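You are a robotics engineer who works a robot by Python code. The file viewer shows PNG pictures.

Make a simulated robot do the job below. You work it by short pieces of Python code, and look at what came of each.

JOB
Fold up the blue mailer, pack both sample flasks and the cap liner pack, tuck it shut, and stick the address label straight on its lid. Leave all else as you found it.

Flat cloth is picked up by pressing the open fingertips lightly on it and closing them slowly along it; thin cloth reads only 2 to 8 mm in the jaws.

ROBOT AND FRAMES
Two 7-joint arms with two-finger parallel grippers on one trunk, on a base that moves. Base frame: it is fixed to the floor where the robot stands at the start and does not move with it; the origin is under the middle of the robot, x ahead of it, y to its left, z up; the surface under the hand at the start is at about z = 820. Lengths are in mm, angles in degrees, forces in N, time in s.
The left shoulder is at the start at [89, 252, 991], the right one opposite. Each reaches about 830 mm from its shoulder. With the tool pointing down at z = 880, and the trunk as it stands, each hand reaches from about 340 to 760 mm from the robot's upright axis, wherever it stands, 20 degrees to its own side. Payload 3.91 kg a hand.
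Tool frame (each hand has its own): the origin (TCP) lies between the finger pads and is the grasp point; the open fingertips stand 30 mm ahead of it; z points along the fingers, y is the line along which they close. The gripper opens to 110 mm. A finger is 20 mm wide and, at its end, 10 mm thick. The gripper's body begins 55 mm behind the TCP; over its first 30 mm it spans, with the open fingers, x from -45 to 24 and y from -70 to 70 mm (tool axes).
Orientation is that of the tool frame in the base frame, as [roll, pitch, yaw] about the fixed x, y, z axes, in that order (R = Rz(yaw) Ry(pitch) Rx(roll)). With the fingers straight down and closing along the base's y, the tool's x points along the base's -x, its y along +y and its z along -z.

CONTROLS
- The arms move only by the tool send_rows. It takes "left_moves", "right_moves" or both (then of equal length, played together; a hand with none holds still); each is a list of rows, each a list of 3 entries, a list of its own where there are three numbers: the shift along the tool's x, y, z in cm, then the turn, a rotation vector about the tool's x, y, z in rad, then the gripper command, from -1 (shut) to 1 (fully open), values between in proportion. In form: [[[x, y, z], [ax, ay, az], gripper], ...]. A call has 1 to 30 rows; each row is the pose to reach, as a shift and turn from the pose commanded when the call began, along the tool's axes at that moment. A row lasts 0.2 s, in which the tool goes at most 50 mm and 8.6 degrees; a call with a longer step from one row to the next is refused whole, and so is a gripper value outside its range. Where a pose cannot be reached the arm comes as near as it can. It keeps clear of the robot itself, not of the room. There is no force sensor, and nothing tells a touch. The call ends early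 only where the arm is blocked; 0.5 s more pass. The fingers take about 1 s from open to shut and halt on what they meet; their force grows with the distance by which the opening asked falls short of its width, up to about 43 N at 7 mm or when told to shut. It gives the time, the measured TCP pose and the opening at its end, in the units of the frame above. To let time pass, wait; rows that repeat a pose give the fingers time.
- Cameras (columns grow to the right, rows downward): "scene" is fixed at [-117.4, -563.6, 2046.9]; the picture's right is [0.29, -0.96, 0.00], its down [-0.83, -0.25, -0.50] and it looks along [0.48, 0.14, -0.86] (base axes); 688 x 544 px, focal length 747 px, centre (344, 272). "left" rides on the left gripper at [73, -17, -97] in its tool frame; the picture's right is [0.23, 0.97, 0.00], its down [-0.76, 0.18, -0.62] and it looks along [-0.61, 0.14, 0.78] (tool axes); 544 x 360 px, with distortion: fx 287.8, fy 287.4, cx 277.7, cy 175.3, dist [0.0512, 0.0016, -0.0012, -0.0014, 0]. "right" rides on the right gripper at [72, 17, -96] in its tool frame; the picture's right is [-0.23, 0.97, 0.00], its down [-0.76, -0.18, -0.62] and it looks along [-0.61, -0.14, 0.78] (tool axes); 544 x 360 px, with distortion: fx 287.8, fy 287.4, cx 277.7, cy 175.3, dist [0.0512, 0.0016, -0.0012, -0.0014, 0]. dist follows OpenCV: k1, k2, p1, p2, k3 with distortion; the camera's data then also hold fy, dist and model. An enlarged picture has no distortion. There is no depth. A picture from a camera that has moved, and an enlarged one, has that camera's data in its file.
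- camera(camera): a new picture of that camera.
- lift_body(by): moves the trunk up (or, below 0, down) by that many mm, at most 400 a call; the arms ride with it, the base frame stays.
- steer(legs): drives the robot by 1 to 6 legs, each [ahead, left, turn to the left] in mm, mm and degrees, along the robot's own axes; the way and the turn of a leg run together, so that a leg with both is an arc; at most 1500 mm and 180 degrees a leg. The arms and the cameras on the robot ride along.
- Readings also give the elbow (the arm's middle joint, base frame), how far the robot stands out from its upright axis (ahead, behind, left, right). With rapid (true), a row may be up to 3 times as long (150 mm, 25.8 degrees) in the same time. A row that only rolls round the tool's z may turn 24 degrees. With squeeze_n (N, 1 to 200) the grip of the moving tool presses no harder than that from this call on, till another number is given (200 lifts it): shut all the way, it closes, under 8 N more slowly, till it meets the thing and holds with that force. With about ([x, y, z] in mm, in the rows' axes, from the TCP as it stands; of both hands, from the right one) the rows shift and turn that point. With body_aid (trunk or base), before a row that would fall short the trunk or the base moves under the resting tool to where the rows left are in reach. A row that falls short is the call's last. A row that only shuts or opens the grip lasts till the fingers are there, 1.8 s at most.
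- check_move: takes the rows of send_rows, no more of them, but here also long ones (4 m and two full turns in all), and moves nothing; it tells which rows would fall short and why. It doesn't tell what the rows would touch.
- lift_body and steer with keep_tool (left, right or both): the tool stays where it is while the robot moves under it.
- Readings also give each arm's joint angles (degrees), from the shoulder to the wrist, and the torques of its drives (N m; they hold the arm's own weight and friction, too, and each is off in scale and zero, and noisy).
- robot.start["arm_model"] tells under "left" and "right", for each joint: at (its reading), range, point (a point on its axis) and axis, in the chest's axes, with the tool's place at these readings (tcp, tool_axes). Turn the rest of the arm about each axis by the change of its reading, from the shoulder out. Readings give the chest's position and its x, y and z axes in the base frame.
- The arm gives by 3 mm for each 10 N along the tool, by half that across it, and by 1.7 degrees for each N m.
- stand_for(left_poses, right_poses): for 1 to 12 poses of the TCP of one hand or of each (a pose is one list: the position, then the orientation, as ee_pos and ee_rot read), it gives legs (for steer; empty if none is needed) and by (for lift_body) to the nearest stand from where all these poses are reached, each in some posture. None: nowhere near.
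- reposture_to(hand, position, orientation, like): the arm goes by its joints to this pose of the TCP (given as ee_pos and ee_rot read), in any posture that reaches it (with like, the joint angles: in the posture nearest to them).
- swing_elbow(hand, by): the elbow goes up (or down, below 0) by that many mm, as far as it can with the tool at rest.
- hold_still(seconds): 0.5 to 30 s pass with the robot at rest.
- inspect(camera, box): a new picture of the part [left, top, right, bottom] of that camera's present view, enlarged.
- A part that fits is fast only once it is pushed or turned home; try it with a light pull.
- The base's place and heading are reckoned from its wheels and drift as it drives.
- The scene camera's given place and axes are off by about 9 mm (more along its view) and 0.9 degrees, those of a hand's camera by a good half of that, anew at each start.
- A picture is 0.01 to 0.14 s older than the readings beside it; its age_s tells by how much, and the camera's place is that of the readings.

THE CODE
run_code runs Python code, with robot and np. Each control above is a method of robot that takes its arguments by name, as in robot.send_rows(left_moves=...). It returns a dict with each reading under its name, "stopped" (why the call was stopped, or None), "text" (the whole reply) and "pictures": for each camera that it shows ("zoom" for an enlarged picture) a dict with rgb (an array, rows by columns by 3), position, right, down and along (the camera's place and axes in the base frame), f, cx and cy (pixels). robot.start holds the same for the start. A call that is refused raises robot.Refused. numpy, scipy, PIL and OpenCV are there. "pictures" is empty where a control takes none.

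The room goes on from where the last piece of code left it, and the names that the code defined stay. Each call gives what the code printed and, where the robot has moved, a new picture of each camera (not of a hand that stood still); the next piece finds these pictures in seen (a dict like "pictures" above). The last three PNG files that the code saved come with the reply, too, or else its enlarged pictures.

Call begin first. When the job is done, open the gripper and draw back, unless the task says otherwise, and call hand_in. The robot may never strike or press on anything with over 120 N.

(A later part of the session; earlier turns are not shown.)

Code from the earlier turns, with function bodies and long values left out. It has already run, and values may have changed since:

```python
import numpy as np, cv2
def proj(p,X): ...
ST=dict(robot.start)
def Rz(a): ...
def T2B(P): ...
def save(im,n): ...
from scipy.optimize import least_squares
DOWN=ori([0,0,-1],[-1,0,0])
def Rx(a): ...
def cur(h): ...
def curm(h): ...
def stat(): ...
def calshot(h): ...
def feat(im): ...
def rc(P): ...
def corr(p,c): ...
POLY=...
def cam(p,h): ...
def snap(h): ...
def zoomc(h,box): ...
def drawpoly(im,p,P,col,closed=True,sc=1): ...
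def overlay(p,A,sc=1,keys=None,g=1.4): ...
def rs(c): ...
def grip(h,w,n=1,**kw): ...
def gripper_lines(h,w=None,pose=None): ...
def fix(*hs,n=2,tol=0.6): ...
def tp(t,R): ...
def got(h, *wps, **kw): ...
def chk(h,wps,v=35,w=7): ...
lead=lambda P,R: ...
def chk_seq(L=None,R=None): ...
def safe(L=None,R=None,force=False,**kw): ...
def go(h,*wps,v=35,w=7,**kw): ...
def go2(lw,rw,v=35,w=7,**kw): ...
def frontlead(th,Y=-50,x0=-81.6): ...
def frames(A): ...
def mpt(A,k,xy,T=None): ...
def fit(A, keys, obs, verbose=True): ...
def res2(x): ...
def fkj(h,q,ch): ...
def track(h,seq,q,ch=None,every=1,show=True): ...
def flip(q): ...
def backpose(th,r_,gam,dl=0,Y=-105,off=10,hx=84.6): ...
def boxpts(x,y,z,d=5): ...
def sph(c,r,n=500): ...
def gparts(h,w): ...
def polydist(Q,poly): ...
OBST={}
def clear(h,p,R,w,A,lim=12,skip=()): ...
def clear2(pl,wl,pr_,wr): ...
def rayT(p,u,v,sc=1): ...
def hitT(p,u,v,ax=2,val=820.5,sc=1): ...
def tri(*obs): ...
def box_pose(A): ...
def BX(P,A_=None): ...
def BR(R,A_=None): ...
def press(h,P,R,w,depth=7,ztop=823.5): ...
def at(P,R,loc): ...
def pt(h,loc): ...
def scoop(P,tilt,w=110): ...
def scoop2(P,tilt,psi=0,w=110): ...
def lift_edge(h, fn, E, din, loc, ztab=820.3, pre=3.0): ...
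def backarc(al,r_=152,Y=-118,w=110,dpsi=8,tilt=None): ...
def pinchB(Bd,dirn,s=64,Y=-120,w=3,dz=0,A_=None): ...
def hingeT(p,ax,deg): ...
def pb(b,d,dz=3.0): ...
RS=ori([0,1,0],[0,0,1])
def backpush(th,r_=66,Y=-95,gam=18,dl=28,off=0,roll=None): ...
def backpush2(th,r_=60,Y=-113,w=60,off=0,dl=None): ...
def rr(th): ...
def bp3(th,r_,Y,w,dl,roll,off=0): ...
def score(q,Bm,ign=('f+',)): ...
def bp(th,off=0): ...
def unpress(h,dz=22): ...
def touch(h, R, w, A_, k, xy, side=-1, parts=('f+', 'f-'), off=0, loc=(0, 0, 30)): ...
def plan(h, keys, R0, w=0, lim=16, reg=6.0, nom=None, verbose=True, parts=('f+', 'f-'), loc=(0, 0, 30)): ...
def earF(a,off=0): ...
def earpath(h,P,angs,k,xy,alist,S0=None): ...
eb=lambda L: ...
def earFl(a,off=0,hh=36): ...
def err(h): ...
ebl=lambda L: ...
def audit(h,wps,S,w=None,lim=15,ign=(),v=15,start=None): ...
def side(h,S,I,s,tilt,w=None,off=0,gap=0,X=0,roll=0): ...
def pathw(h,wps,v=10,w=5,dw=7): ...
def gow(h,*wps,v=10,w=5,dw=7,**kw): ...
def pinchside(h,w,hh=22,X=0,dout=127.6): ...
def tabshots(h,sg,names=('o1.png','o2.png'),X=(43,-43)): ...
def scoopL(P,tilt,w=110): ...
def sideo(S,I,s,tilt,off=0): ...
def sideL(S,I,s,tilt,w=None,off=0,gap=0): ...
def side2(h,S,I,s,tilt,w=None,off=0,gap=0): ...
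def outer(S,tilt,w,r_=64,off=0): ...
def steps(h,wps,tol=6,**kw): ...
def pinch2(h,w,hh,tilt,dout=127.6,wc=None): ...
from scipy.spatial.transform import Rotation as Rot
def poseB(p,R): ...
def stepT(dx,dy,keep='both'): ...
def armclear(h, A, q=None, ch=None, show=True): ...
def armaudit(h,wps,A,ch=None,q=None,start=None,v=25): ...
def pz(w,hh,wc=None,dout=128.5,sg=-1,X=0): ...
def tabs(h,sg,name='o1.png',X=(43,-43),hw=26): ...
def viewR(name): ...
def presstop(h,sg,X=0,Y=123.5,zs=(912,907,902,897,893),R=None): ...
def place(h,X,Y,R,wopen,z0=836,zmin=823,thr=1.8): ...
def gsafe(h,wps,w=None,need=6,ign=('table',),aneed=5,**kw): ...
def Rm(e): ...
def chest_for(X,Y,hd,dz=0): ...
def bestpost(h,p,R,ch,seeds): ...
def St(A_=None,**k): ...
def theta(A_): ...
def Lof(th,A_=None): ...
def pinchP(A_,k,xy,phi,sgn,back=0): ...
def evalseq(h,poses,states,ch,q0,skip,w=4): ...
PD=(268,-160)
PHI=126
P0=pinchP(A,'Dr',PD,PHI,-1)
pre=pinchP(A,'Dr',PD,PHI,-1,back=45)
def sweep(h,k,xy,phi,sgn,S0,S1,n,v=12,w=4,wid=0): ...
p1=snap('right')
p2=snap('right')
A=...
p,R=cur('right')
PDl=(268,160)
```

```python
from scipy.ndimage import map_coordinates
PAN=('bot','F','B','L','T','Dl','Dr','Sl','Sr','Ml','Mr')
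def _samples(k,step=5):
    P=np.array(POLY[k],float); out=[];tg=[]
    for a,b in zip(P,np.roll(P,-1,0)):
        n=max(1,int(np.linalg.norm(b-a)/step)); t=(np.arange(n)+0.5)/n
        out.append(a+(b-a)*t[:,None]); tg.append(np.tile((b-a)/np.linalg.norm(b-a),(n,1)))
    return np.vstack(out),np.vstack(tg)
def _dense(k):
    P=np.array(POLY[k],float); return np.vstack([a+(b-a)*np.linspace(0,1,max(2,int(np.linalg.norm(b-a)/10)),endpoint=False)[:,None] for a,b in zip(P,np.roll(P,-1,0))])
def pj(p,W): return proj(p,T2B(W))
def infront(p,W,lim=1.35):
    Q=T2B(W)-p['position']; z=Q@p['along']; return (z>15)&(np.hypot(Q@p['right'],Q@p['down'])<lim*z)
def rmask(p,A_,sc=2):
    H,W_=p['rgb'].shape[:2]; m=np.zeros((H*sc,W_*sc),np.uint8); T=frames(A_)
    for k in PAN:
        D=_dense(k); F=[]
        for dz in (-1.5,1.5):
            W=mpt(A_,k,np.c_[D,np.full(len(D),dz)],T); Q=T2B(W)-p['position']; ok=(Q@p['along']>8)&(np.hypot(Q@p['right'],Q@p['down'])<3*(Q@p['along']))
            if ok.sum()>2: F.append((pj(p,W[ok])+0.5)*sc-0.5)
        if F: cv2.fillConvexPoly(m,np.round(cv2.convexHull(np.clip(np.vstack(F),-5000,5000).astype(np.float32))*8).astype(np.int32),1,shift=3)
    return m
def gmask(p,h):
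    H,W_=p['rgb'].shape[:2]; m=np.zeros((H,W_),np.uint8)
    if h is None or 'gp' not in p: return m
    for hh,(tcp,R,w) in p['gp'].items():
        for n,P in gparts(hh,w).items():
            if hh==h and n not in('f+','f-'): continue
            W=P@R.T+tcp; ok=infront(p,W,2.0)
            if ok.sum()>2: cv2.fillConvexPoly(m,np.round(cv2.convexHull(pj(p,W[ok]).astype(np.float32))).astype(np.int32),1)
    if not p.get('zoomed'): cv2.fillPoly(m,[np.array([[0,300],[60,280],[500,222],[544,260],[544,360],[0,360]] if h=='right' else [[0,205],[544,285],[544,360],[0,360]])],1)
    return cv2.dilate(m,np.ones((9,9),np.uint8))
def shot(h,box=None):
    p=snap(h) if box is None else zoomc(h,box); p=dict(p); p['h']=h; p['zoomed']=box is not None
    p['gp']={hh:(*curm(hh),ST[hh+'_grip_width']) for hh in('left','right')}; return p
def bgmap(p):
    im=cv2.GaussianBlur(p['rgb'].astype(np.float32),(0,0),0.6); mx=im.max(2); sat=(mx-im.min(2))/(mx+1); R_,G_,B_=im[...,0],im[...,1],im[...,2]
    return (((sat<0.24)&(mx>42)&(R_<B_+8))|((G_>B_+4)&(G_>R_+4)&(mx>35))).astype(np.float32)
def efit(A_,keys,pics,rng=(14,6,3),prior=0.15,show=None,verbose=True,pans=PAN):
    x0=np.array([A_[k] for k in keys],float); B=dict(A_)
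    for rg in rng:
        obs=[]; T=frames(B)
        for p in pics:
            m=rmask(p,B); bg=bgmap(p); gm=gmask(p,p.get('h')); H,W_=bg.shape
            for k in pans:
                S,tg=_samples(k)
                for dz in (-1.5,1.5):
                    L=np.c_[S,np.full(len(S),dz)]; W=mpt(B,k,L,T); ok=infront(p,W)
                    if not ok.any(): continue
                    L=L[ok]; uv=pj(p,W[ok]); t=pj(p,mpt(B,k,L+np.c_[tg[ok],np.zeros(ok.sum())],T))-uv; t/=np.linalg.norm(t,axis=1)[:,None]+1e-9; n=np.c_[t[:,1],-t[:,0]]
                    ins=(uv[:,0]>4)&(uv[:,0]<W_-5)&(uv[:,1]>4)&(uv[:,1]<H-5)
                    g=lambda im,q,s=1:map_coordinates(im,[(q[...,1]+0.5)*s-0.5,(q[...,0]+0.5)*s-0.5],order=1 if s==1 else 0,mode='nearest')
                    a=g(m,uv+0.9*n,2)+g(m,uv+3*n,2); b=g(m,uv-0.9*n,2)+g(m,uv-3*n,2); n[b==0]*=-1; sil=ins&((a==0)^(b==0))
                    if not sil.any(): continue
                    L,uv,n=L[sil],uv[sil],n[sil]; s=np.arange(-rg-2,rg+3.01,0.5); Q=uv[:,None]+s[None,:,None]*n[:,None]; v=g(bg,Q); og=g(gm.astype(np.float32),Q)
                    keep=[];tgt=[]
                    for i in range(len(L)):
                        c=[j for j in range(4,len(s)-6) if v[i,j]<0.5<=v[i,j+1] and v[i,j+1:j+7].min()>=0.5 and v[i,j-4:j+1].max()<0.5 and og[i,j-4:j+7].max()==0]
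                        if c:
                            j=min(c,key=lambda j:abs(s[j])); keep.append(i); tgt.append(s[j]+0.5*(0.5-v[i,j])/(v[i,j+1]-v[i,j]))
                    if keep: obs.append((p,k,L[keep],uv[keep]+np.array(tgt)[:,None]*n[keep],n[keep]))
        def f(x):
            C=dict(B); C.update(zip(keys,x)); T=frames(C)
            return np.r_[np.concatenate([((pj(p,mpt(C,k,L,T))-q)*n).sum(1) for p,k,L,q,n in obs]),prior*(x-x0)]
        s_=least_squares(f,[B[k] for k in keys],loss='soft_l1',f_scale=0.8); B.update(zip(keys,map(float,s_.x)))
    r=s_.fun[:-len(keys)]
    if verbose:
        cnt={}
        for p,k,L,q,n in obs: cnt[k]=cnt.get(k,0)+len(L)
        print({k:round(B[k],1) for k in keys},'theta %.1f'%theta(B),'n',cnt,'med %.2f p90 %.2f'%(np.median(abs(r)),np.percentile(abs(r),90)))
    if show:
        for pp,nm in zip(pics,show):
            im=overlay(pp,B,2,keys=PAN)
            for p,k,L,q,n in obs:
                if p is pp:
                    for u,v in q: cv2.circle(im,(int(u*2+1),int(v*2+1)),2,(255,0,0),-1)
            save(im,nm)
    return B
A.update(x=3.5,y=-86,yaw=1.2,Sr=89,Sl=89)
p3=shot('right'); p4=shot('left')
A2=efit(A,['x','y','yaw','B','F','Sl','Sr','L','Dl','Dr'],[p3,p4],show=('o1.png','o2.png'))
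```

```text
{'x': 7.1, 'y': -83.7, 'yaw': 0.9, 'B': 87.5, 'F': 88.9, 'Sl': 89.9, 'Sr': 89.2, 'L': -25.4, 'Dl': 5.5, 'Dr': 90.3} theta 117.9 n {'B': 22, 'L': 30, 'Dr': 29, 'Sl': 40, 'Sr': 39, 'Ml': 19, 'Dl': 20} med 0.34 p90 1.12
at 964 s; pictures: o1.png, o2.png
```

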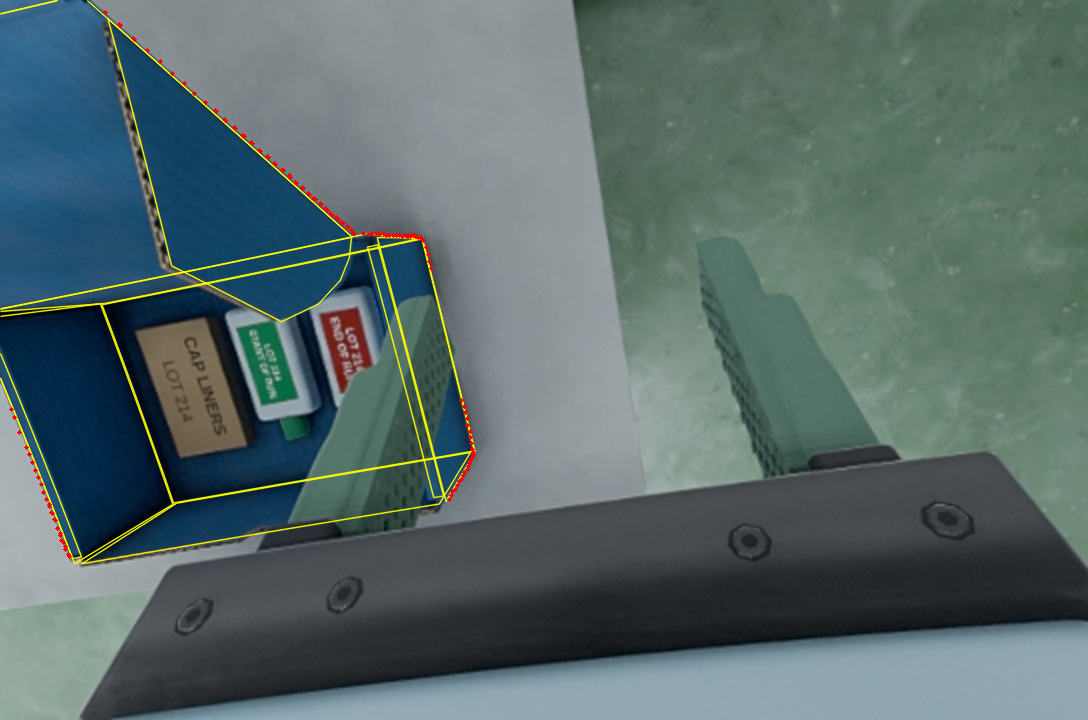

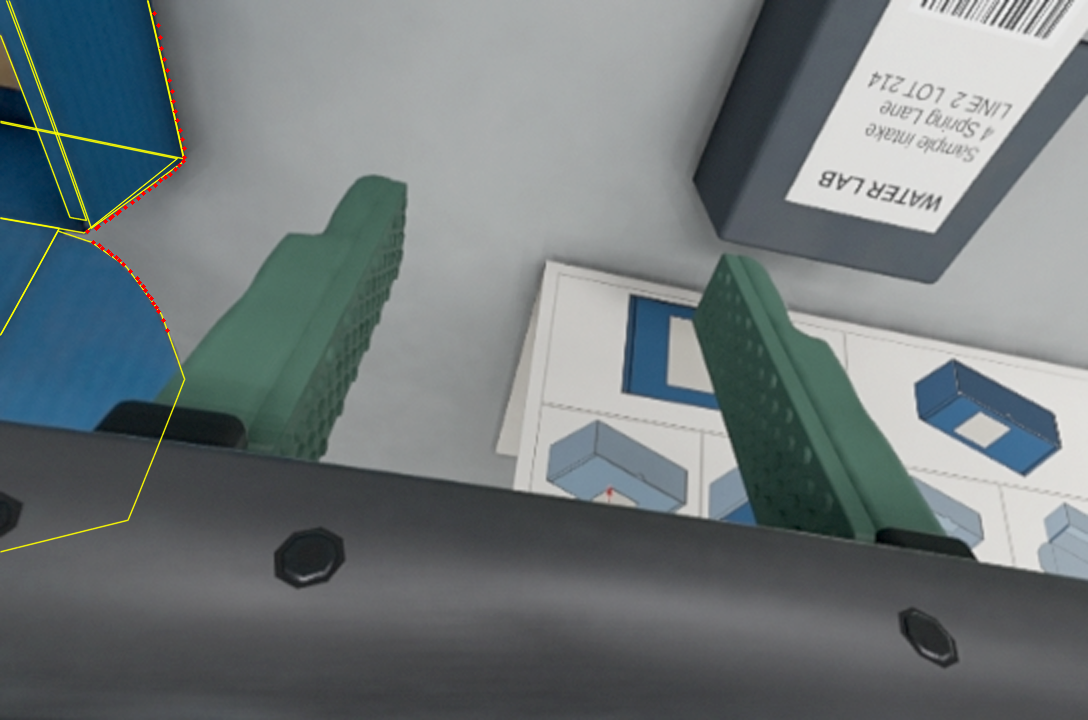

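```python
A=A2; print('card corner',hitT(p4,547,262,2,823,2))
stepT(0,-70,keep=None)
PHL=-138
pre=pinchP(A,'Dl',PDl,PHL,1,back=52); print(pre[0],Rot.from_matrix(cur('left')[1].T@pre[1]).magnitude()*57.3)
gsafe('left',[(np.array([60,175,1110.]),Rz(50)@DOWN,50),(pre[0]+[-15,10,25],pre[1],50),(pre[0],pre[1],50)],v=20,need=12,aneed=20); fix('left')
p1=shot('left'); p3=shot('right'); A=efit(A,['x','y','yaw','B','F','L','Dl','Dr'],[p1,p3],show=('o1.png',)); stat(); print(armclear('left',A),clear('left',*curm('left'),50,A,lim=60))
```

```text
card corner [105.9 256.3 823. ]
step 0 -70 t 1.1 None axis [-409.9 -112.8] -17.2 []
[ 157.4  133.1 1055.1] 114.83615507924979
{} ({'fore:card': 57}, 'e0', 'm17', array([120.,  44., -98.,  64., -38.,  90., -52.]), array([ -87.,  342., 1190.]))
{'x': 12.3, 'y': -84.6, 'yaw': -1.4, 'B': 90.0, 'F': 85.2, 'L': -26.0, 'Dl': 1.9, 'Dr': 84.5} theta 116.0 n {'bot': 6, 'F': 34, 'B': 28, 'Dl': 14, 'Sl': 27, 'L': 25, 'Dr': 25, 'Sr': 39} med 0.41 p90 1.59
left tcp [ 156.7  133.7 1054.8] tip [ 148.5  113.6 1034.1] err [-0.7  0.6 -0.3] aerr [ 0.  -0.3  0.2] w 50.0 q [113.8  44.2 -86.   65.1 -45.1  92.8 -48.3]
right tcp [  39.9 -398.5 1102. ] tip [  53.5 -398.8 1075.3] err [-0.5  2.5  0.1] aerr [-0.3 -0.   0.1] w 69.8 q [ 151.    63.6 -111.   129.   -94.1   78.1   63.3]
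{'fore:card': 57} {'f+:Dl': 38, 'f-:Dl': 26, 'body:card': 36}
at 971 s; pictures: scene, right, left, o1.png
```

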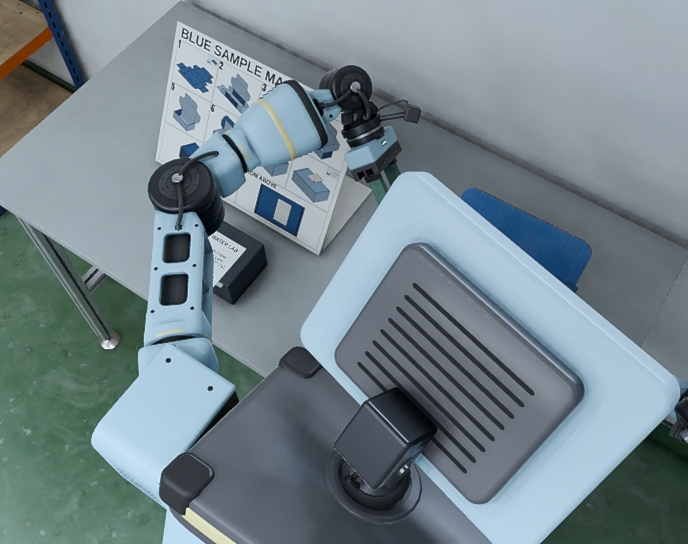

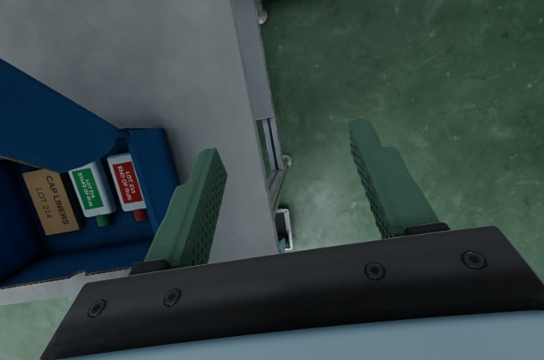

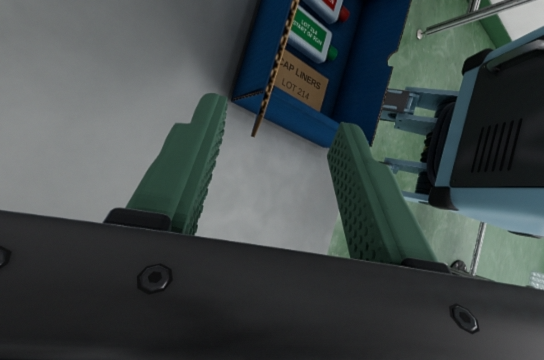

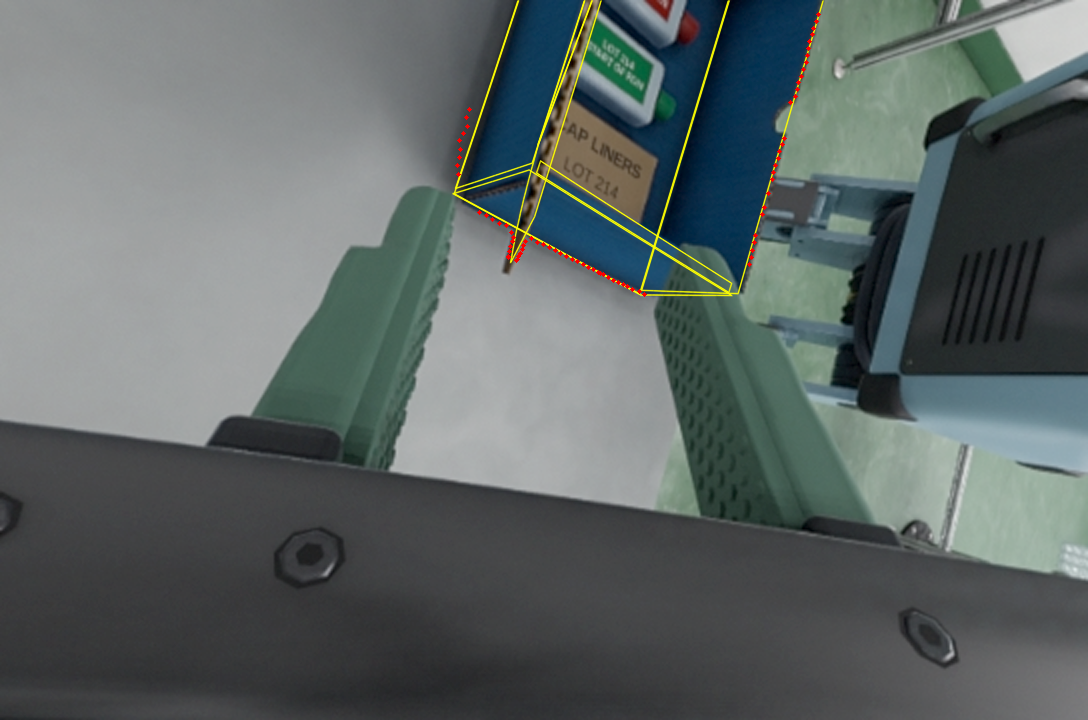

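```python
c,Ro,hs=OBST['card']; OBST['card']=(c+[-2,-8,0],Ro,hs)
def bgmap(p):
    im=cv2.GaussianBlur(p['rgb'].astype(np.float32),(0,0),0.6); mx=im.max(2); sat=(mx-im.min(2))/(mx+1); R_,G_,B_=im[...,0],im[...,1],im[...,2]
    return (((sat<0.36)&(mx>22)&(R_<B_+6))|((G_>B_+4)&(G_>R_+4)&(mx>35))).astype(np.float32)
A.update(B=87.5,F=88,L=-24.5,Dr=90)
A=efit(A,['x','y','yaw','B','F','L','Dl','Dr'],[p1,p3],show=('o1.png','o2.png'),prior=0.4)
```

```text
{'x': 10.1, 'y': -84.8, 'yaw': -1.0, 'B': 89.8, 'F': 87.6, 'L': -26.5, 'Dl': 0.3, 'Dr': 89.3} theta 116.6 n {'F': 37, 'B': 44, 'Dl': 19, 'Sl': 29, 'bot': 7, 'L': 24, 'Dr': 23, 'Sr': 33} med 0.46 p90 1.77
at 971 s; pictures: o1.png, o2.png
```

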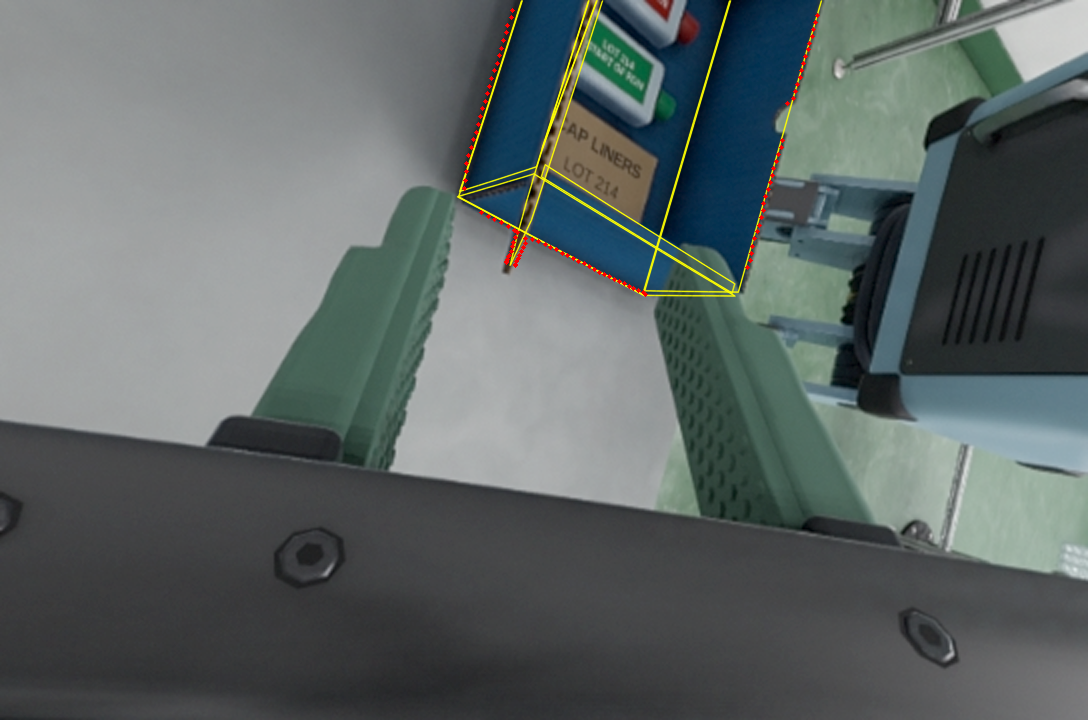

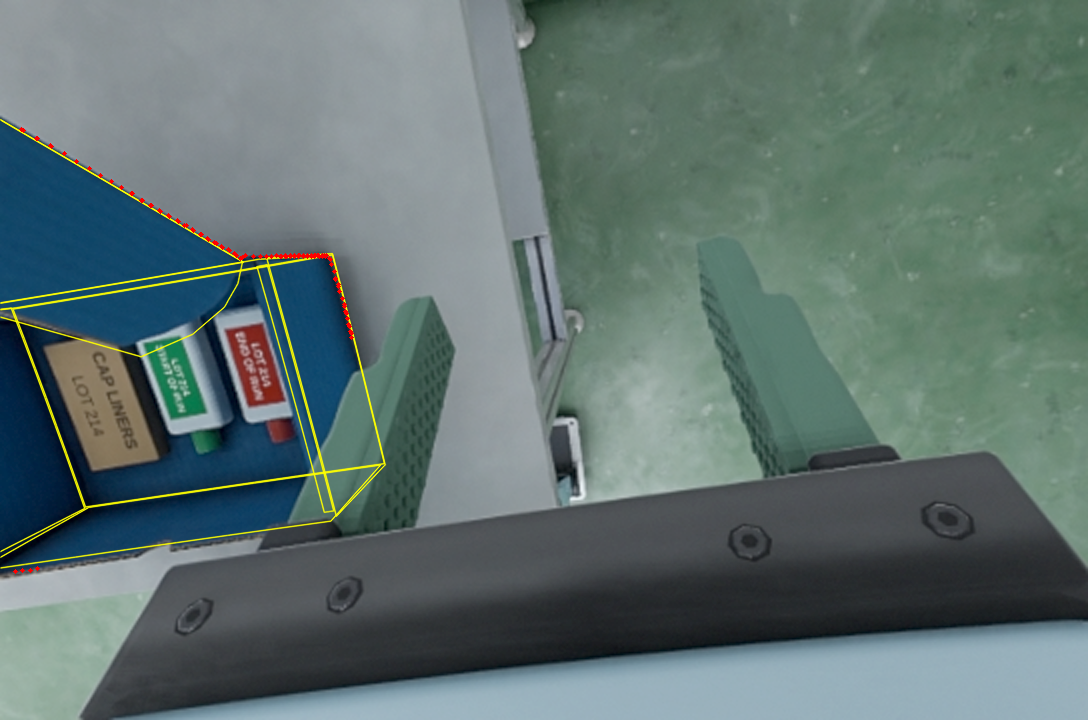

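```python
A.update(yaw=0.0,B=88.5,L=-25.3)
A=efit(A,['x','y','L','Dl','F'],[p1],prior=0.3)
P0=pinchP(A,'Dl',PDl,PHL,1); pre=pinchP(A,'Dl',PDl,PHL,1,back=45)
go('left',(*pre,34),v=8); go('left',(*P0,34),v=8); fix('left')
gow('left',(*P0,8),dw=6); grip('left',0,3,squeeze_n=20); print('w',ST['left_grip_width'],err('left'))
if ST['left_grip_width']>1.5:
    A=sweep('left','Dl',PDl,PHL,1,A,St(Dl=70),16,w=4.5); print(err('left'),ST['left_grip_width'],armclear('left',A))
    p1=shot('left'); save(overlay(p1,A,2,keys=PAN),'o1.png'); stat()
```

```text
{'x': 11.9, 'y': -85.8, 'L': -26.6, 'Dl': 2.1, 'F': 86.8} theta 118.1 n {'bot': 3, 'F': 33, 'B': 24, 'Dl': 24, 'Sl': 28} med 0.22 p90 0.64
w 2.1 [ 0.8  0.4 -0.8]
[ 1.8  0.7 -0.2] 2.1 {}
left tcp [ 100.8   51.1 1045.9] tip [ 107.3   44.2 1017.4] err [ 1.8  0.7 -0.2] aerr [-0.3 -0.5  0.5] w 2.1 q [ 134.8   46.  -105.9  110.3  -81.8   66.8   47.7]
right tcp [  41.1 -397.7 1101.9] tip [  54.6 -398.  1075.1] err [0.6 3.2 0. ] aerr [-0.3  0.1  0.1] w 69.8 q [ 151.    63.6 -111.   129.   -94.    78.1   63.3]
at 982 s; pictures: scene, left, o1.png
```

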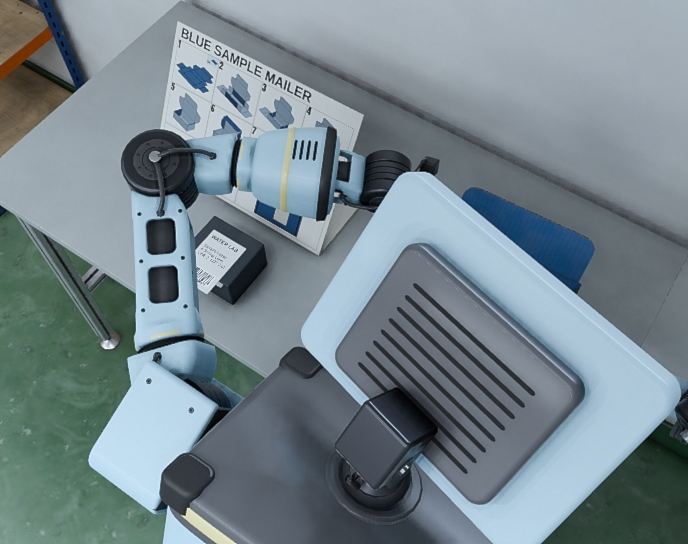

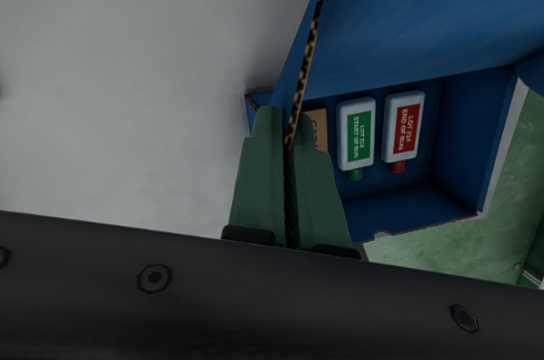

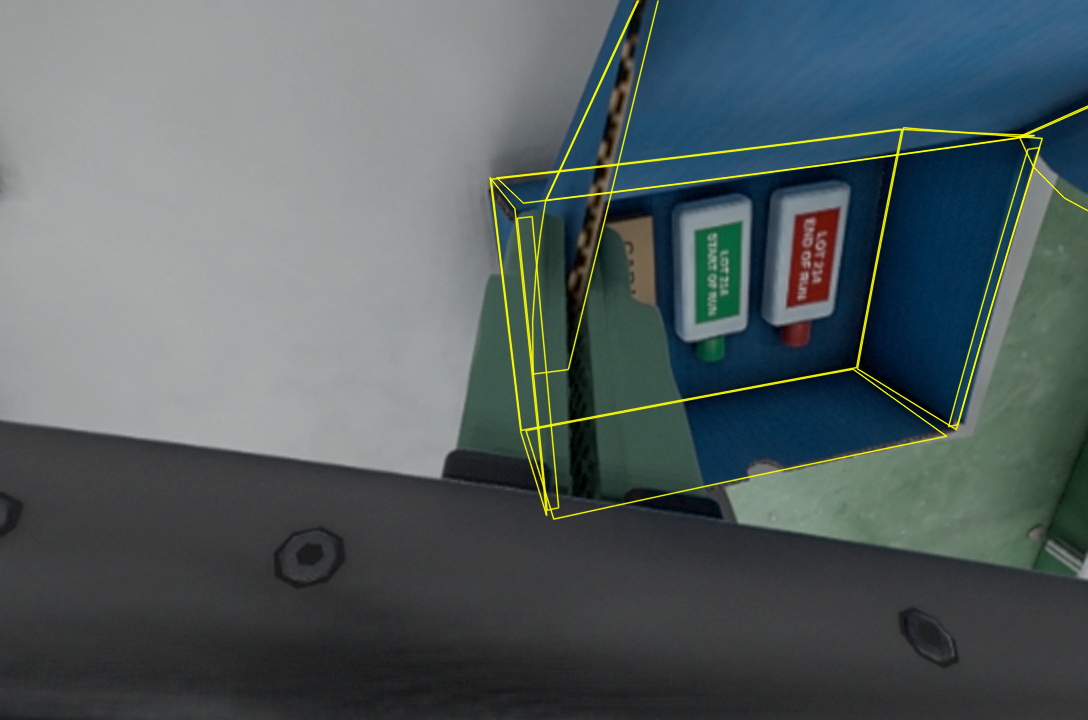

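```python
A=sweep('left','Dl',PDl,PHL,1,A,St(Dl=137),15,w=4.5); print(err('left'),ST['left_grip_width'],np.round(ST['left_joint angles']))
A=sweep('left','Dl',PDl,PHL,1,A,St(Dl=92),10,w=4.5)
gow('left',(*pinchP(A,'Dl',PDl,PHL,1),30),dw=4)
go('left',(*pinchP(A,'Dl',PDl,PHL,1,back=55),30),v=8); grip('left',90,3)
p1=shot('left'); p3=shot('right')
A=efit(A,['x','y','yaw','F','L','Dl','Dr'],[p1,p3],show=('o1.png','o2.png'),prior=0.3); stat()
```

```text
[0.9 0.5 0.4] 2.1 [ 137.    7. -116.   83.  -77.   98.  108.]
{'x': 12.2, 'y': -88.4, 'yaw': 2.2, 'F': 88.6, 'L': -28.0, 'Dl': 91.6, 'Dr': 85.5} theta 119.5 n {'bot': 8, 'F': 44, 'B': 21, 'Dl': 18, 'Dr': 37, 'Sl': 62, 'Sr': 34, 'Mr': 8, 'L': 23} med 0.50 p90 1.66
left tcp [  81.9   22.7 1100.7] tip [  89.2   23.3 1071.6] err [-0.2 -1.2 -0.7] aerr [-0.3 -0.2  0. ] w 89.8 q [ 144.5   34.6 -106.1  109.3  -79.8   80.7   74.3]
right tcp [  40.6 -397.9 1102.6] tip [  54.2 -398.1 1075.9] err [0.1 3.1 0.7] aerr [-0.2 -0.   0.1] w 69.8 q [ 151.2   63.6 -110.9  129.   -93.9   78.2   63.3]
at 992 s; pictures: scene, left, o1.png, o2.png
```

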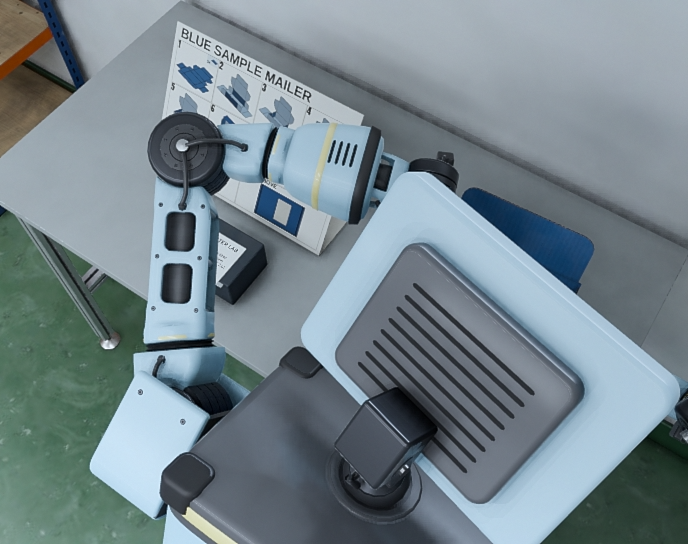

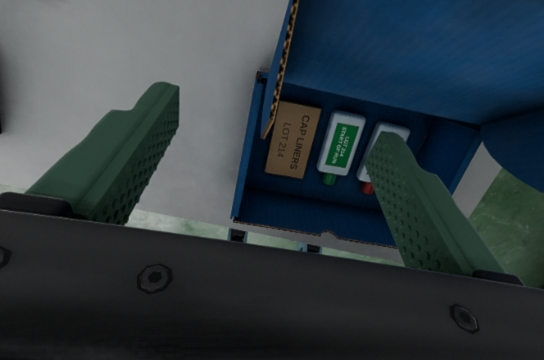

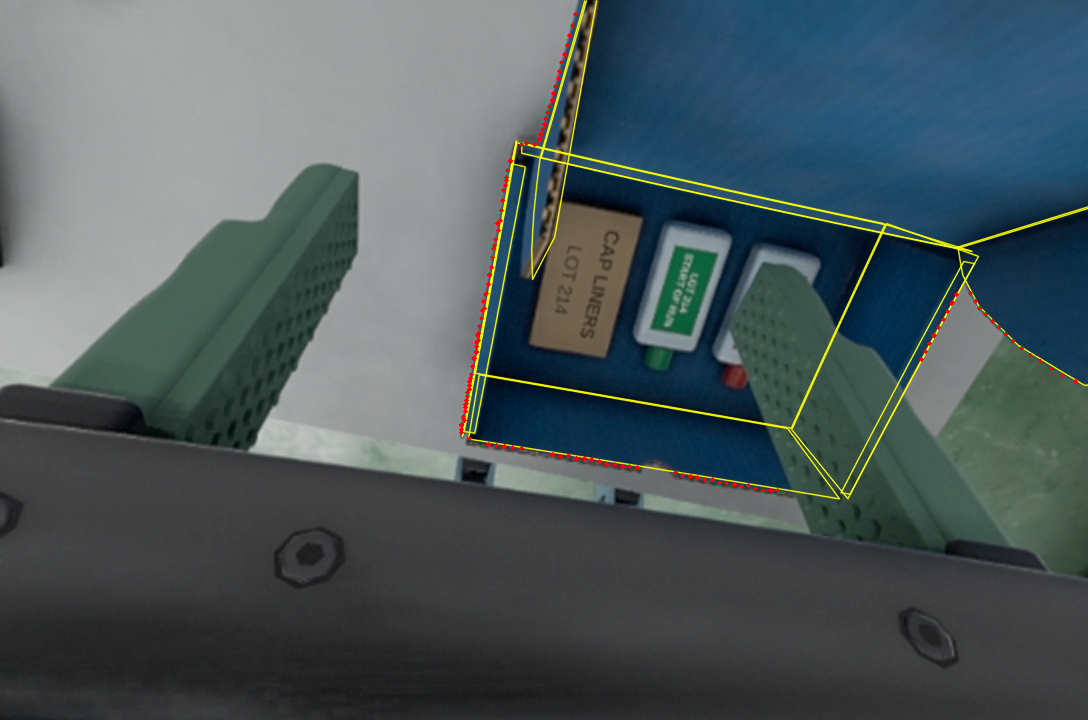

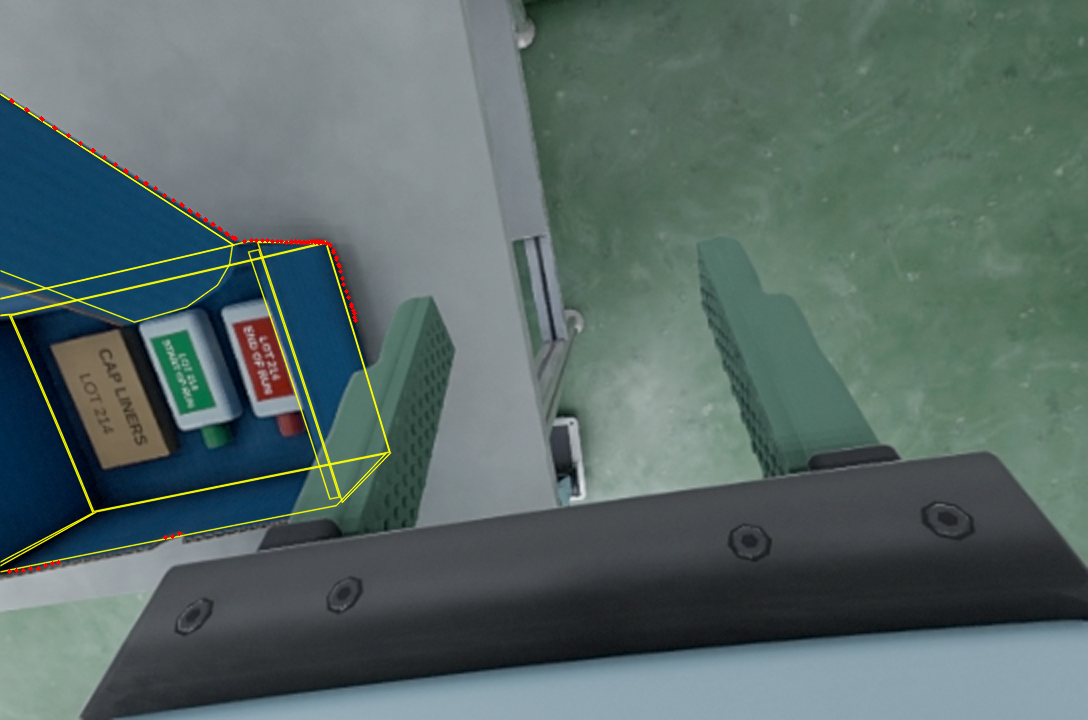

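```python
A.update(Dr=89,Dl=90)
p,R=cur('left')
gsafe('left',[(p+[-50,120,0],R,90)],v=20,need=10,aneed=20)
for st in ((-410,-112,0,20),(-440,-60,0,20),(-410,-20,0,20)):
  for phi,PT in ((130,(376,-82)),(142,(374,-80))):
    for sgn in (1,-1):
        states=[A,A]+[St(T=d) for d in np.linspace(10,103,9)]
        poses=[pinchP(S_,'T',PT,phi,sgn,back=(50 if i==0 else 0)) for i,S_ in enumerate(states)]
        res=[evalseq('right',poses,states,chest_for(*st),[115,30,-90,50,-45,100,q7],('f+:T','f-:T')) for q7 in (-100,100)]
        res.sort(key=lambda r:(float(r[0].split()[0][1:]),-float(r[0].split()[1][1:])))
        print(st[:2],phi,sgn,*res[0])
```

```text
{} ({}, 'e0', 'm21', array([138.,  59., -95., 123., -84.,  92.,  67.]), array([-164.,  405., 1242.]))
(-410, -112) 130 1 e220 m0 [ 118.    4.  -32.   14.  -89.  114. -172.] [ 112.   54.  -96.  125. -164.   18. -172.] {'f+:Dr': 0, 'f-:Dr': 17}
(-410, -112) 130 -1 e4 m5 [122.   5. -74.  11. -48. 110. -58.] [  89.   53.  -69.  125. -142.   23.  -39.] {'f-:Dr': 0, 'f+:Dr': 17}
(-410, -112) 142 1 e136 m0 [128. -14. -91.   2. -45. 115. 106.] [  80.   46.  -60.  130. -157.   45.  149.] {'f+:Dr': 1, 'f-:Dr': 19}
(-410, -112) 142 -1 e150 m0 [132. -15. -79.   2. -61. 115. -74.] [  89.   49.  -70.  130. -161.   43.  -22.] {'f-:Dr': 1, 'f+:Dr': 19}
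(-440, -60) 130 1 e885 m0 [ 170.  -23.  -63.    2. -119.   98. -172.] [ 170.  -21.   13.    2.  -43.   98. -172.] {'f+:Dr': 0, 'f-:Dr': 17}
(-440, -60) 130 -1 e732 m0 [103.  25. -28.  26. -64. 105. -44.] [ 170.  -23.  -89.    2. -103.  106. -172.] {'f-:Dr': 0, 'f+:Dr': 17}
(-440, -60) 142 1 e170 m0 [134. -10. -92.   2. -47. 115. 101.] [  87.   55.  -66.  125. -150.   32.  149.] {'f+:Dr': 1, 'f-:Dr': 19}
(-440, -60) 142 -1 e181 m0 [141.  -9. -78.   2. -74. 115. -77.] [  87.   55.  -66.  125. -150.   32.  -32.] {'f-:Dr': 1, 'f+:Dr': 19}
(-410, -20) 130 1 e40 m8 [ 128.   20. -111.   19.  -15.  107.  116.] [ 103.   69.  -86.  123. -108.    7.  112.] {'f+:Dr': 0, 'f-:Dr': 17}
(-410, -20) 130 -1 e1361 m0 [ 124.   11. -111.   10.  -15.  115.  -67.] [ -66.  -23. -147.    2. -164. -115.  172.] {'f-:Dr': 0, 'f+:Dr': 17}
(-410, -20) 142 1 e50 m0 [ 126.    4. -124.    2.   -8.  115.  108.] [  88.   66.  -68.  131. -151.   27.  152.] {'f+:Dr': 1, 'f-:Dr': 19}
(-410, -20) 142 -1 e50 m0 [ 126.    4. -124.    2.   -8.  115.  -72.] [  95.   67.  -76.  131. -156.   26.  -21.] {'f-:Dr': 1, 'f+:Dr': 19}
at 994 s; pictures: scene, left
```

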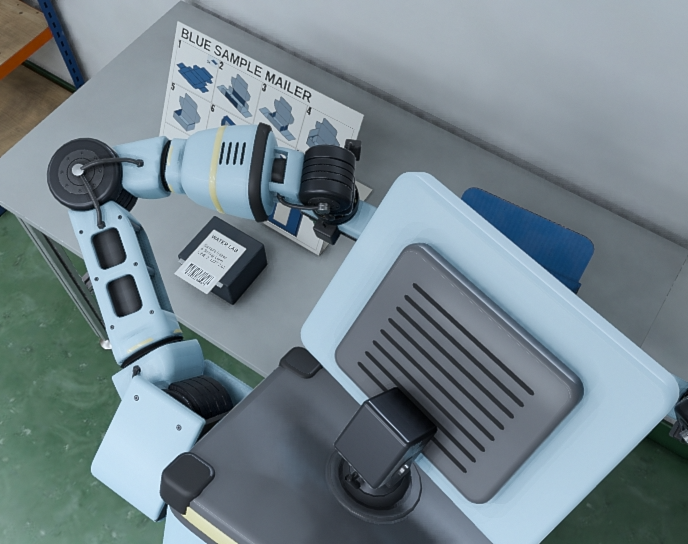

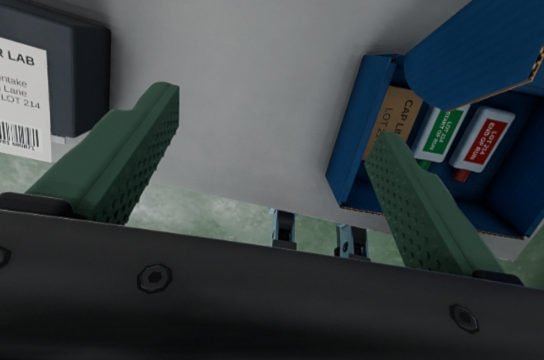

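```python
def lidpt(A_,th,s,off,Y):
    S_=St(A_,L=Lof(th,A_)); return mpt(S_,'L',(165+s,Y,-off))[0]
RSb=BR(RS); print(np.round(RS))
th0=theta(A)
P_in=lidpt(A,th0,120,30,-70); P_out=lidpt(A,th0,120,30,-150)
p,R=cur('right'); print(Rot.from_matrix(R.T@RSb).magnitude()*57.3)
wps=[(np.array([70,-390,1080.]),Rz(-150)@Rx(-20)@DOWN,0),(tp(P_out+[-10,-30,10],RSb),RSb,0),(tp(P_out,RSb),RSb,0),(tp(P_in,RSb),RSb,0)]
print(P_in,audit('right',wps,A,lim=30),armaudit('right',wps,A))
arc=[(tp(lidpt(A,t,120,13,-70),RSb),RSb,0) for t in np.arange(th0+3,11,-6)]
print(armaudit('right',wps+arc,A))
```

```text
[[0. 1. 0.]
 [0. 0. 1.]
 [1. 0. 0.]]
107.50202327506855
[ 184.1 -151.8  995.3] {'f-:L': 11, 'f-:Dr': 12, 'f+:L': 24, 'f+:Dr': 24} ({}, 'e0', 'm20', array([ 84.,  28., -64.,  64., -27.,  62., -93.]), array([ -86., -501., 1023.]))
({}, 'e0', 'm20', array([ 62.,  51., -63., 111., -29.,  39., -97.]), array([-208., -608.,  990.]))
at 994 s; pictures: none, as the robot has not moved
```

```python
grip('right',0,4)
gsafe('right',wps[:3],v=20,need=10); gsafe('right',wps[3:],v=10,need=5)
def arcto(t0,t1,s=120,off=13,Y=-70,step=5):
    n=max(1,int(abs(t1-t0)/step)); go('right',*[(tp(lidpt(A,t,s,off,Y),RSb),RSb,0) for t in np.linspace(t0,t1,n+1)],v=10); A['L']=Lof(t1)
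arcto(th0+3,72)
p1=shot('left'); p3=shot('right')
A=efit(A,['x','y','yaw','B','F','L','T','Dl','Dr'],[p1,p3],show=('o1.png','o2.png'),prior=0.3); stat()
```

```text
{} ({}, 'e0', 'm20', array([ 84.,  34., -62.,  60., -25.,  72., -94.]), array([-100., -532., 1029.]))
{'f-:L': 11, 'f-:Dr': 12, 'f+:L': 24, 'f+:Dr': 24} ({}, 'e0', 'm47', array([ 88.,  29., -73.,  64., -18.,  61., -97.]), array([ -81., -508., 1040.]))
{'x': -22.9, 'y': -83.8, 'yaw': -13.0, 'B': 99.0, 'F': 88.6, 'L': -19.3, 'T': 15.8, 'Dl': 90.0, 'Dr': 71.2} theta 100.3 n {'bot': 2, 'L': 22, 'Sl': 29, 'Mr': 6, 'T': 1, 'Dr': 2} med 0.40 p90 2.52
left tcp [  31.7  145.3 1099. ] tip [  39.   145.8 1069.9] err [-0.5  1.4 -2.4] aerr [-0.3 -0.4  0.1] w 89.8 q [ 149.    58.1 -108.1  123.8  -81.7   85.    65.9]
right tcp [  75.3 -184.6 1023.5] tip [  74.2 -154.6 1023.4] err [-0.2  1.5 -0.7] aerr [-0.2  0.1 -0. ] w 0.0 q [ 84.5  46.2 -73.8  99.1 -18.2  42.6 -93.3]
at 1010 s; pictures: scene, right, o1.png, o2.png
```

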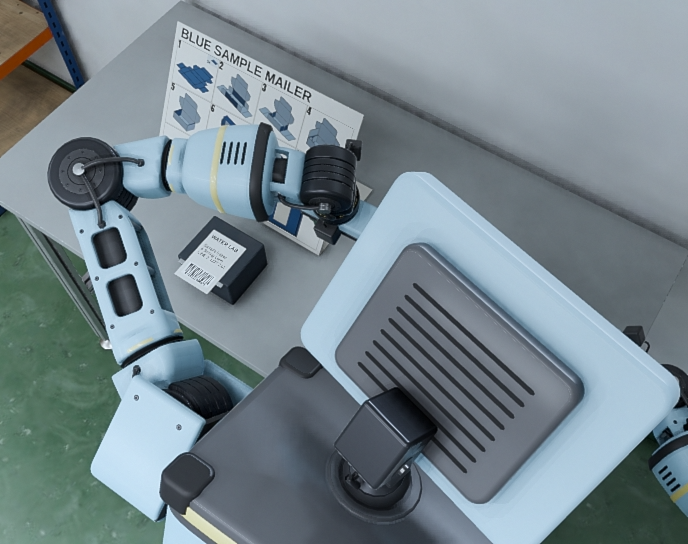

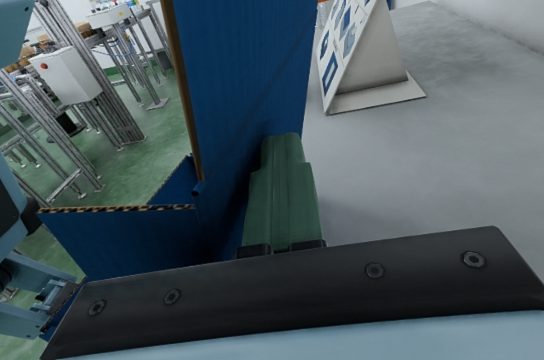

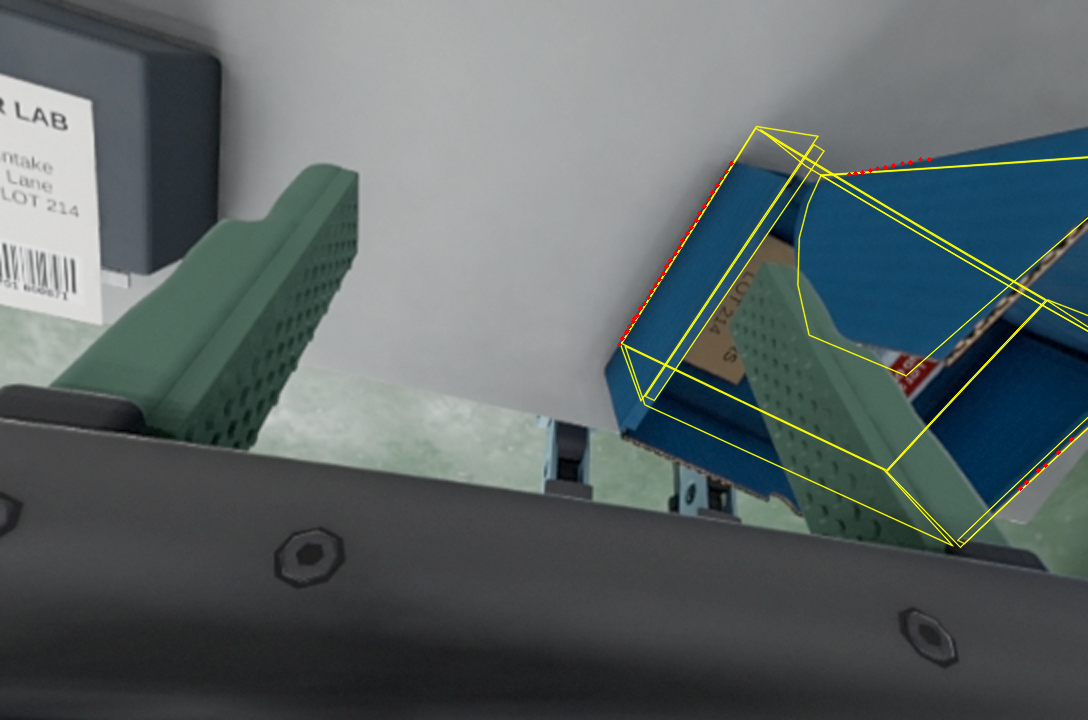

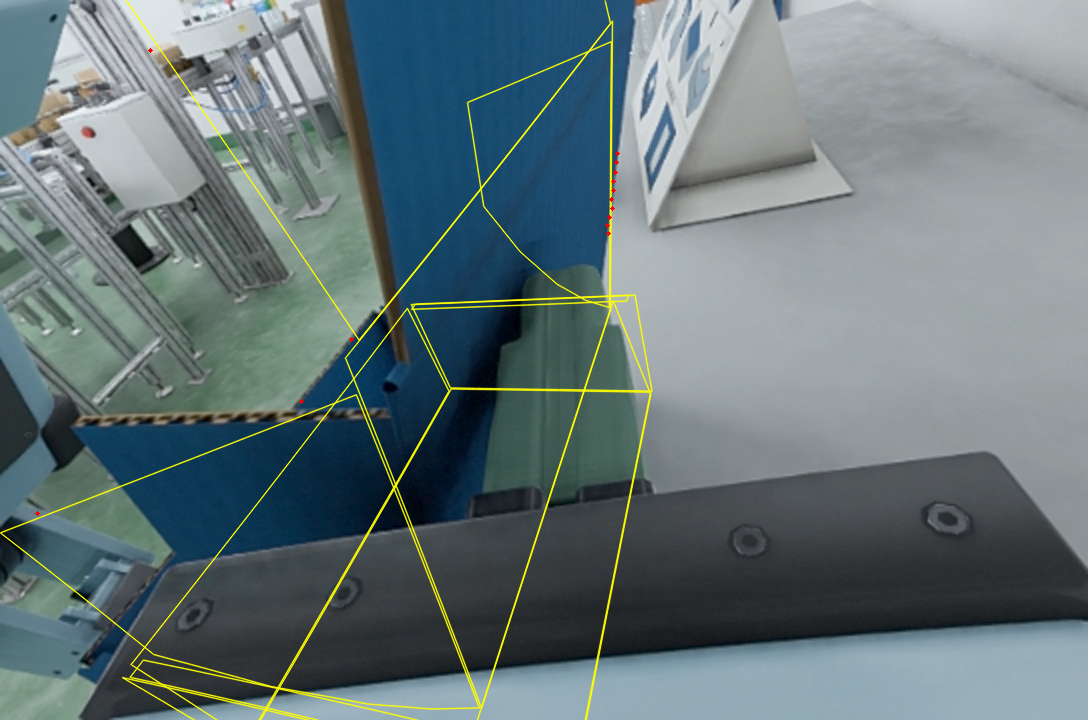

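```python
A.update(x=-45,y=-85,yaw=-13,B=88.5,F=88,L=Lof(100,St(B=88.5)),T=2,Dl=90,Dr=89)
A=fit(A,['x','y','yaw','L'],[(p1,2,[(735,162,'Sl',(82.5,125.6,-1.5)),(604,370,'Sl',(-82.5,125.6,-1.5)),(622,433,'Sl',(-82.5,209,-1.5)),(945,362,'Dl',(286,187)),(780,497,'F',(-164.4,0))]),(p3,2,[(77,424,'Dr',(286,-187)),(395,388,'L',(322,-112.8))])])
A=efit(A,['x','y','yaw','L','T'],[p1,p3],show=('o1.png','o2.png'),prior=0.3,rng=(8,5,3))
print(mpt(A,'bot',POLY['bot']).round(), hitT(p1,330,365,2,820.5,2), hitT(p1,600,425,2,820.5,2))
```

```text
{'x': -47.1, 'y': -79.4, 'yaw': -13.7, 'L': -16.2} res [ 0.  -0.4 -1.2 -1.4 -2.9 -3.9 -0.   0.3  3.1 10.4  3.1  2.1 -0.9  0.5]
{'x': -44.6, 'y': -78.6, 'yaw': -13.2, 'L': -14.3, 'T': -0.5} theta 105.8 n {'bot': 5, 'F': 37, 'B': 19, 'L': 43, 'Dl': 5, 'Sl': 59, 'Mr': 7, 'T': 6, 'Dr': 18} med 0.67 p90 2.67
[[-153. -182.  822.]
 [ -95.   62.  822.]
 [  63.   25.  822.]
 [   6. -219.  822.]] [-141.5  256.   820.5] [-145.3   51.6  820.5]
at 1010 s; pictures: o1.png, o2.png
```

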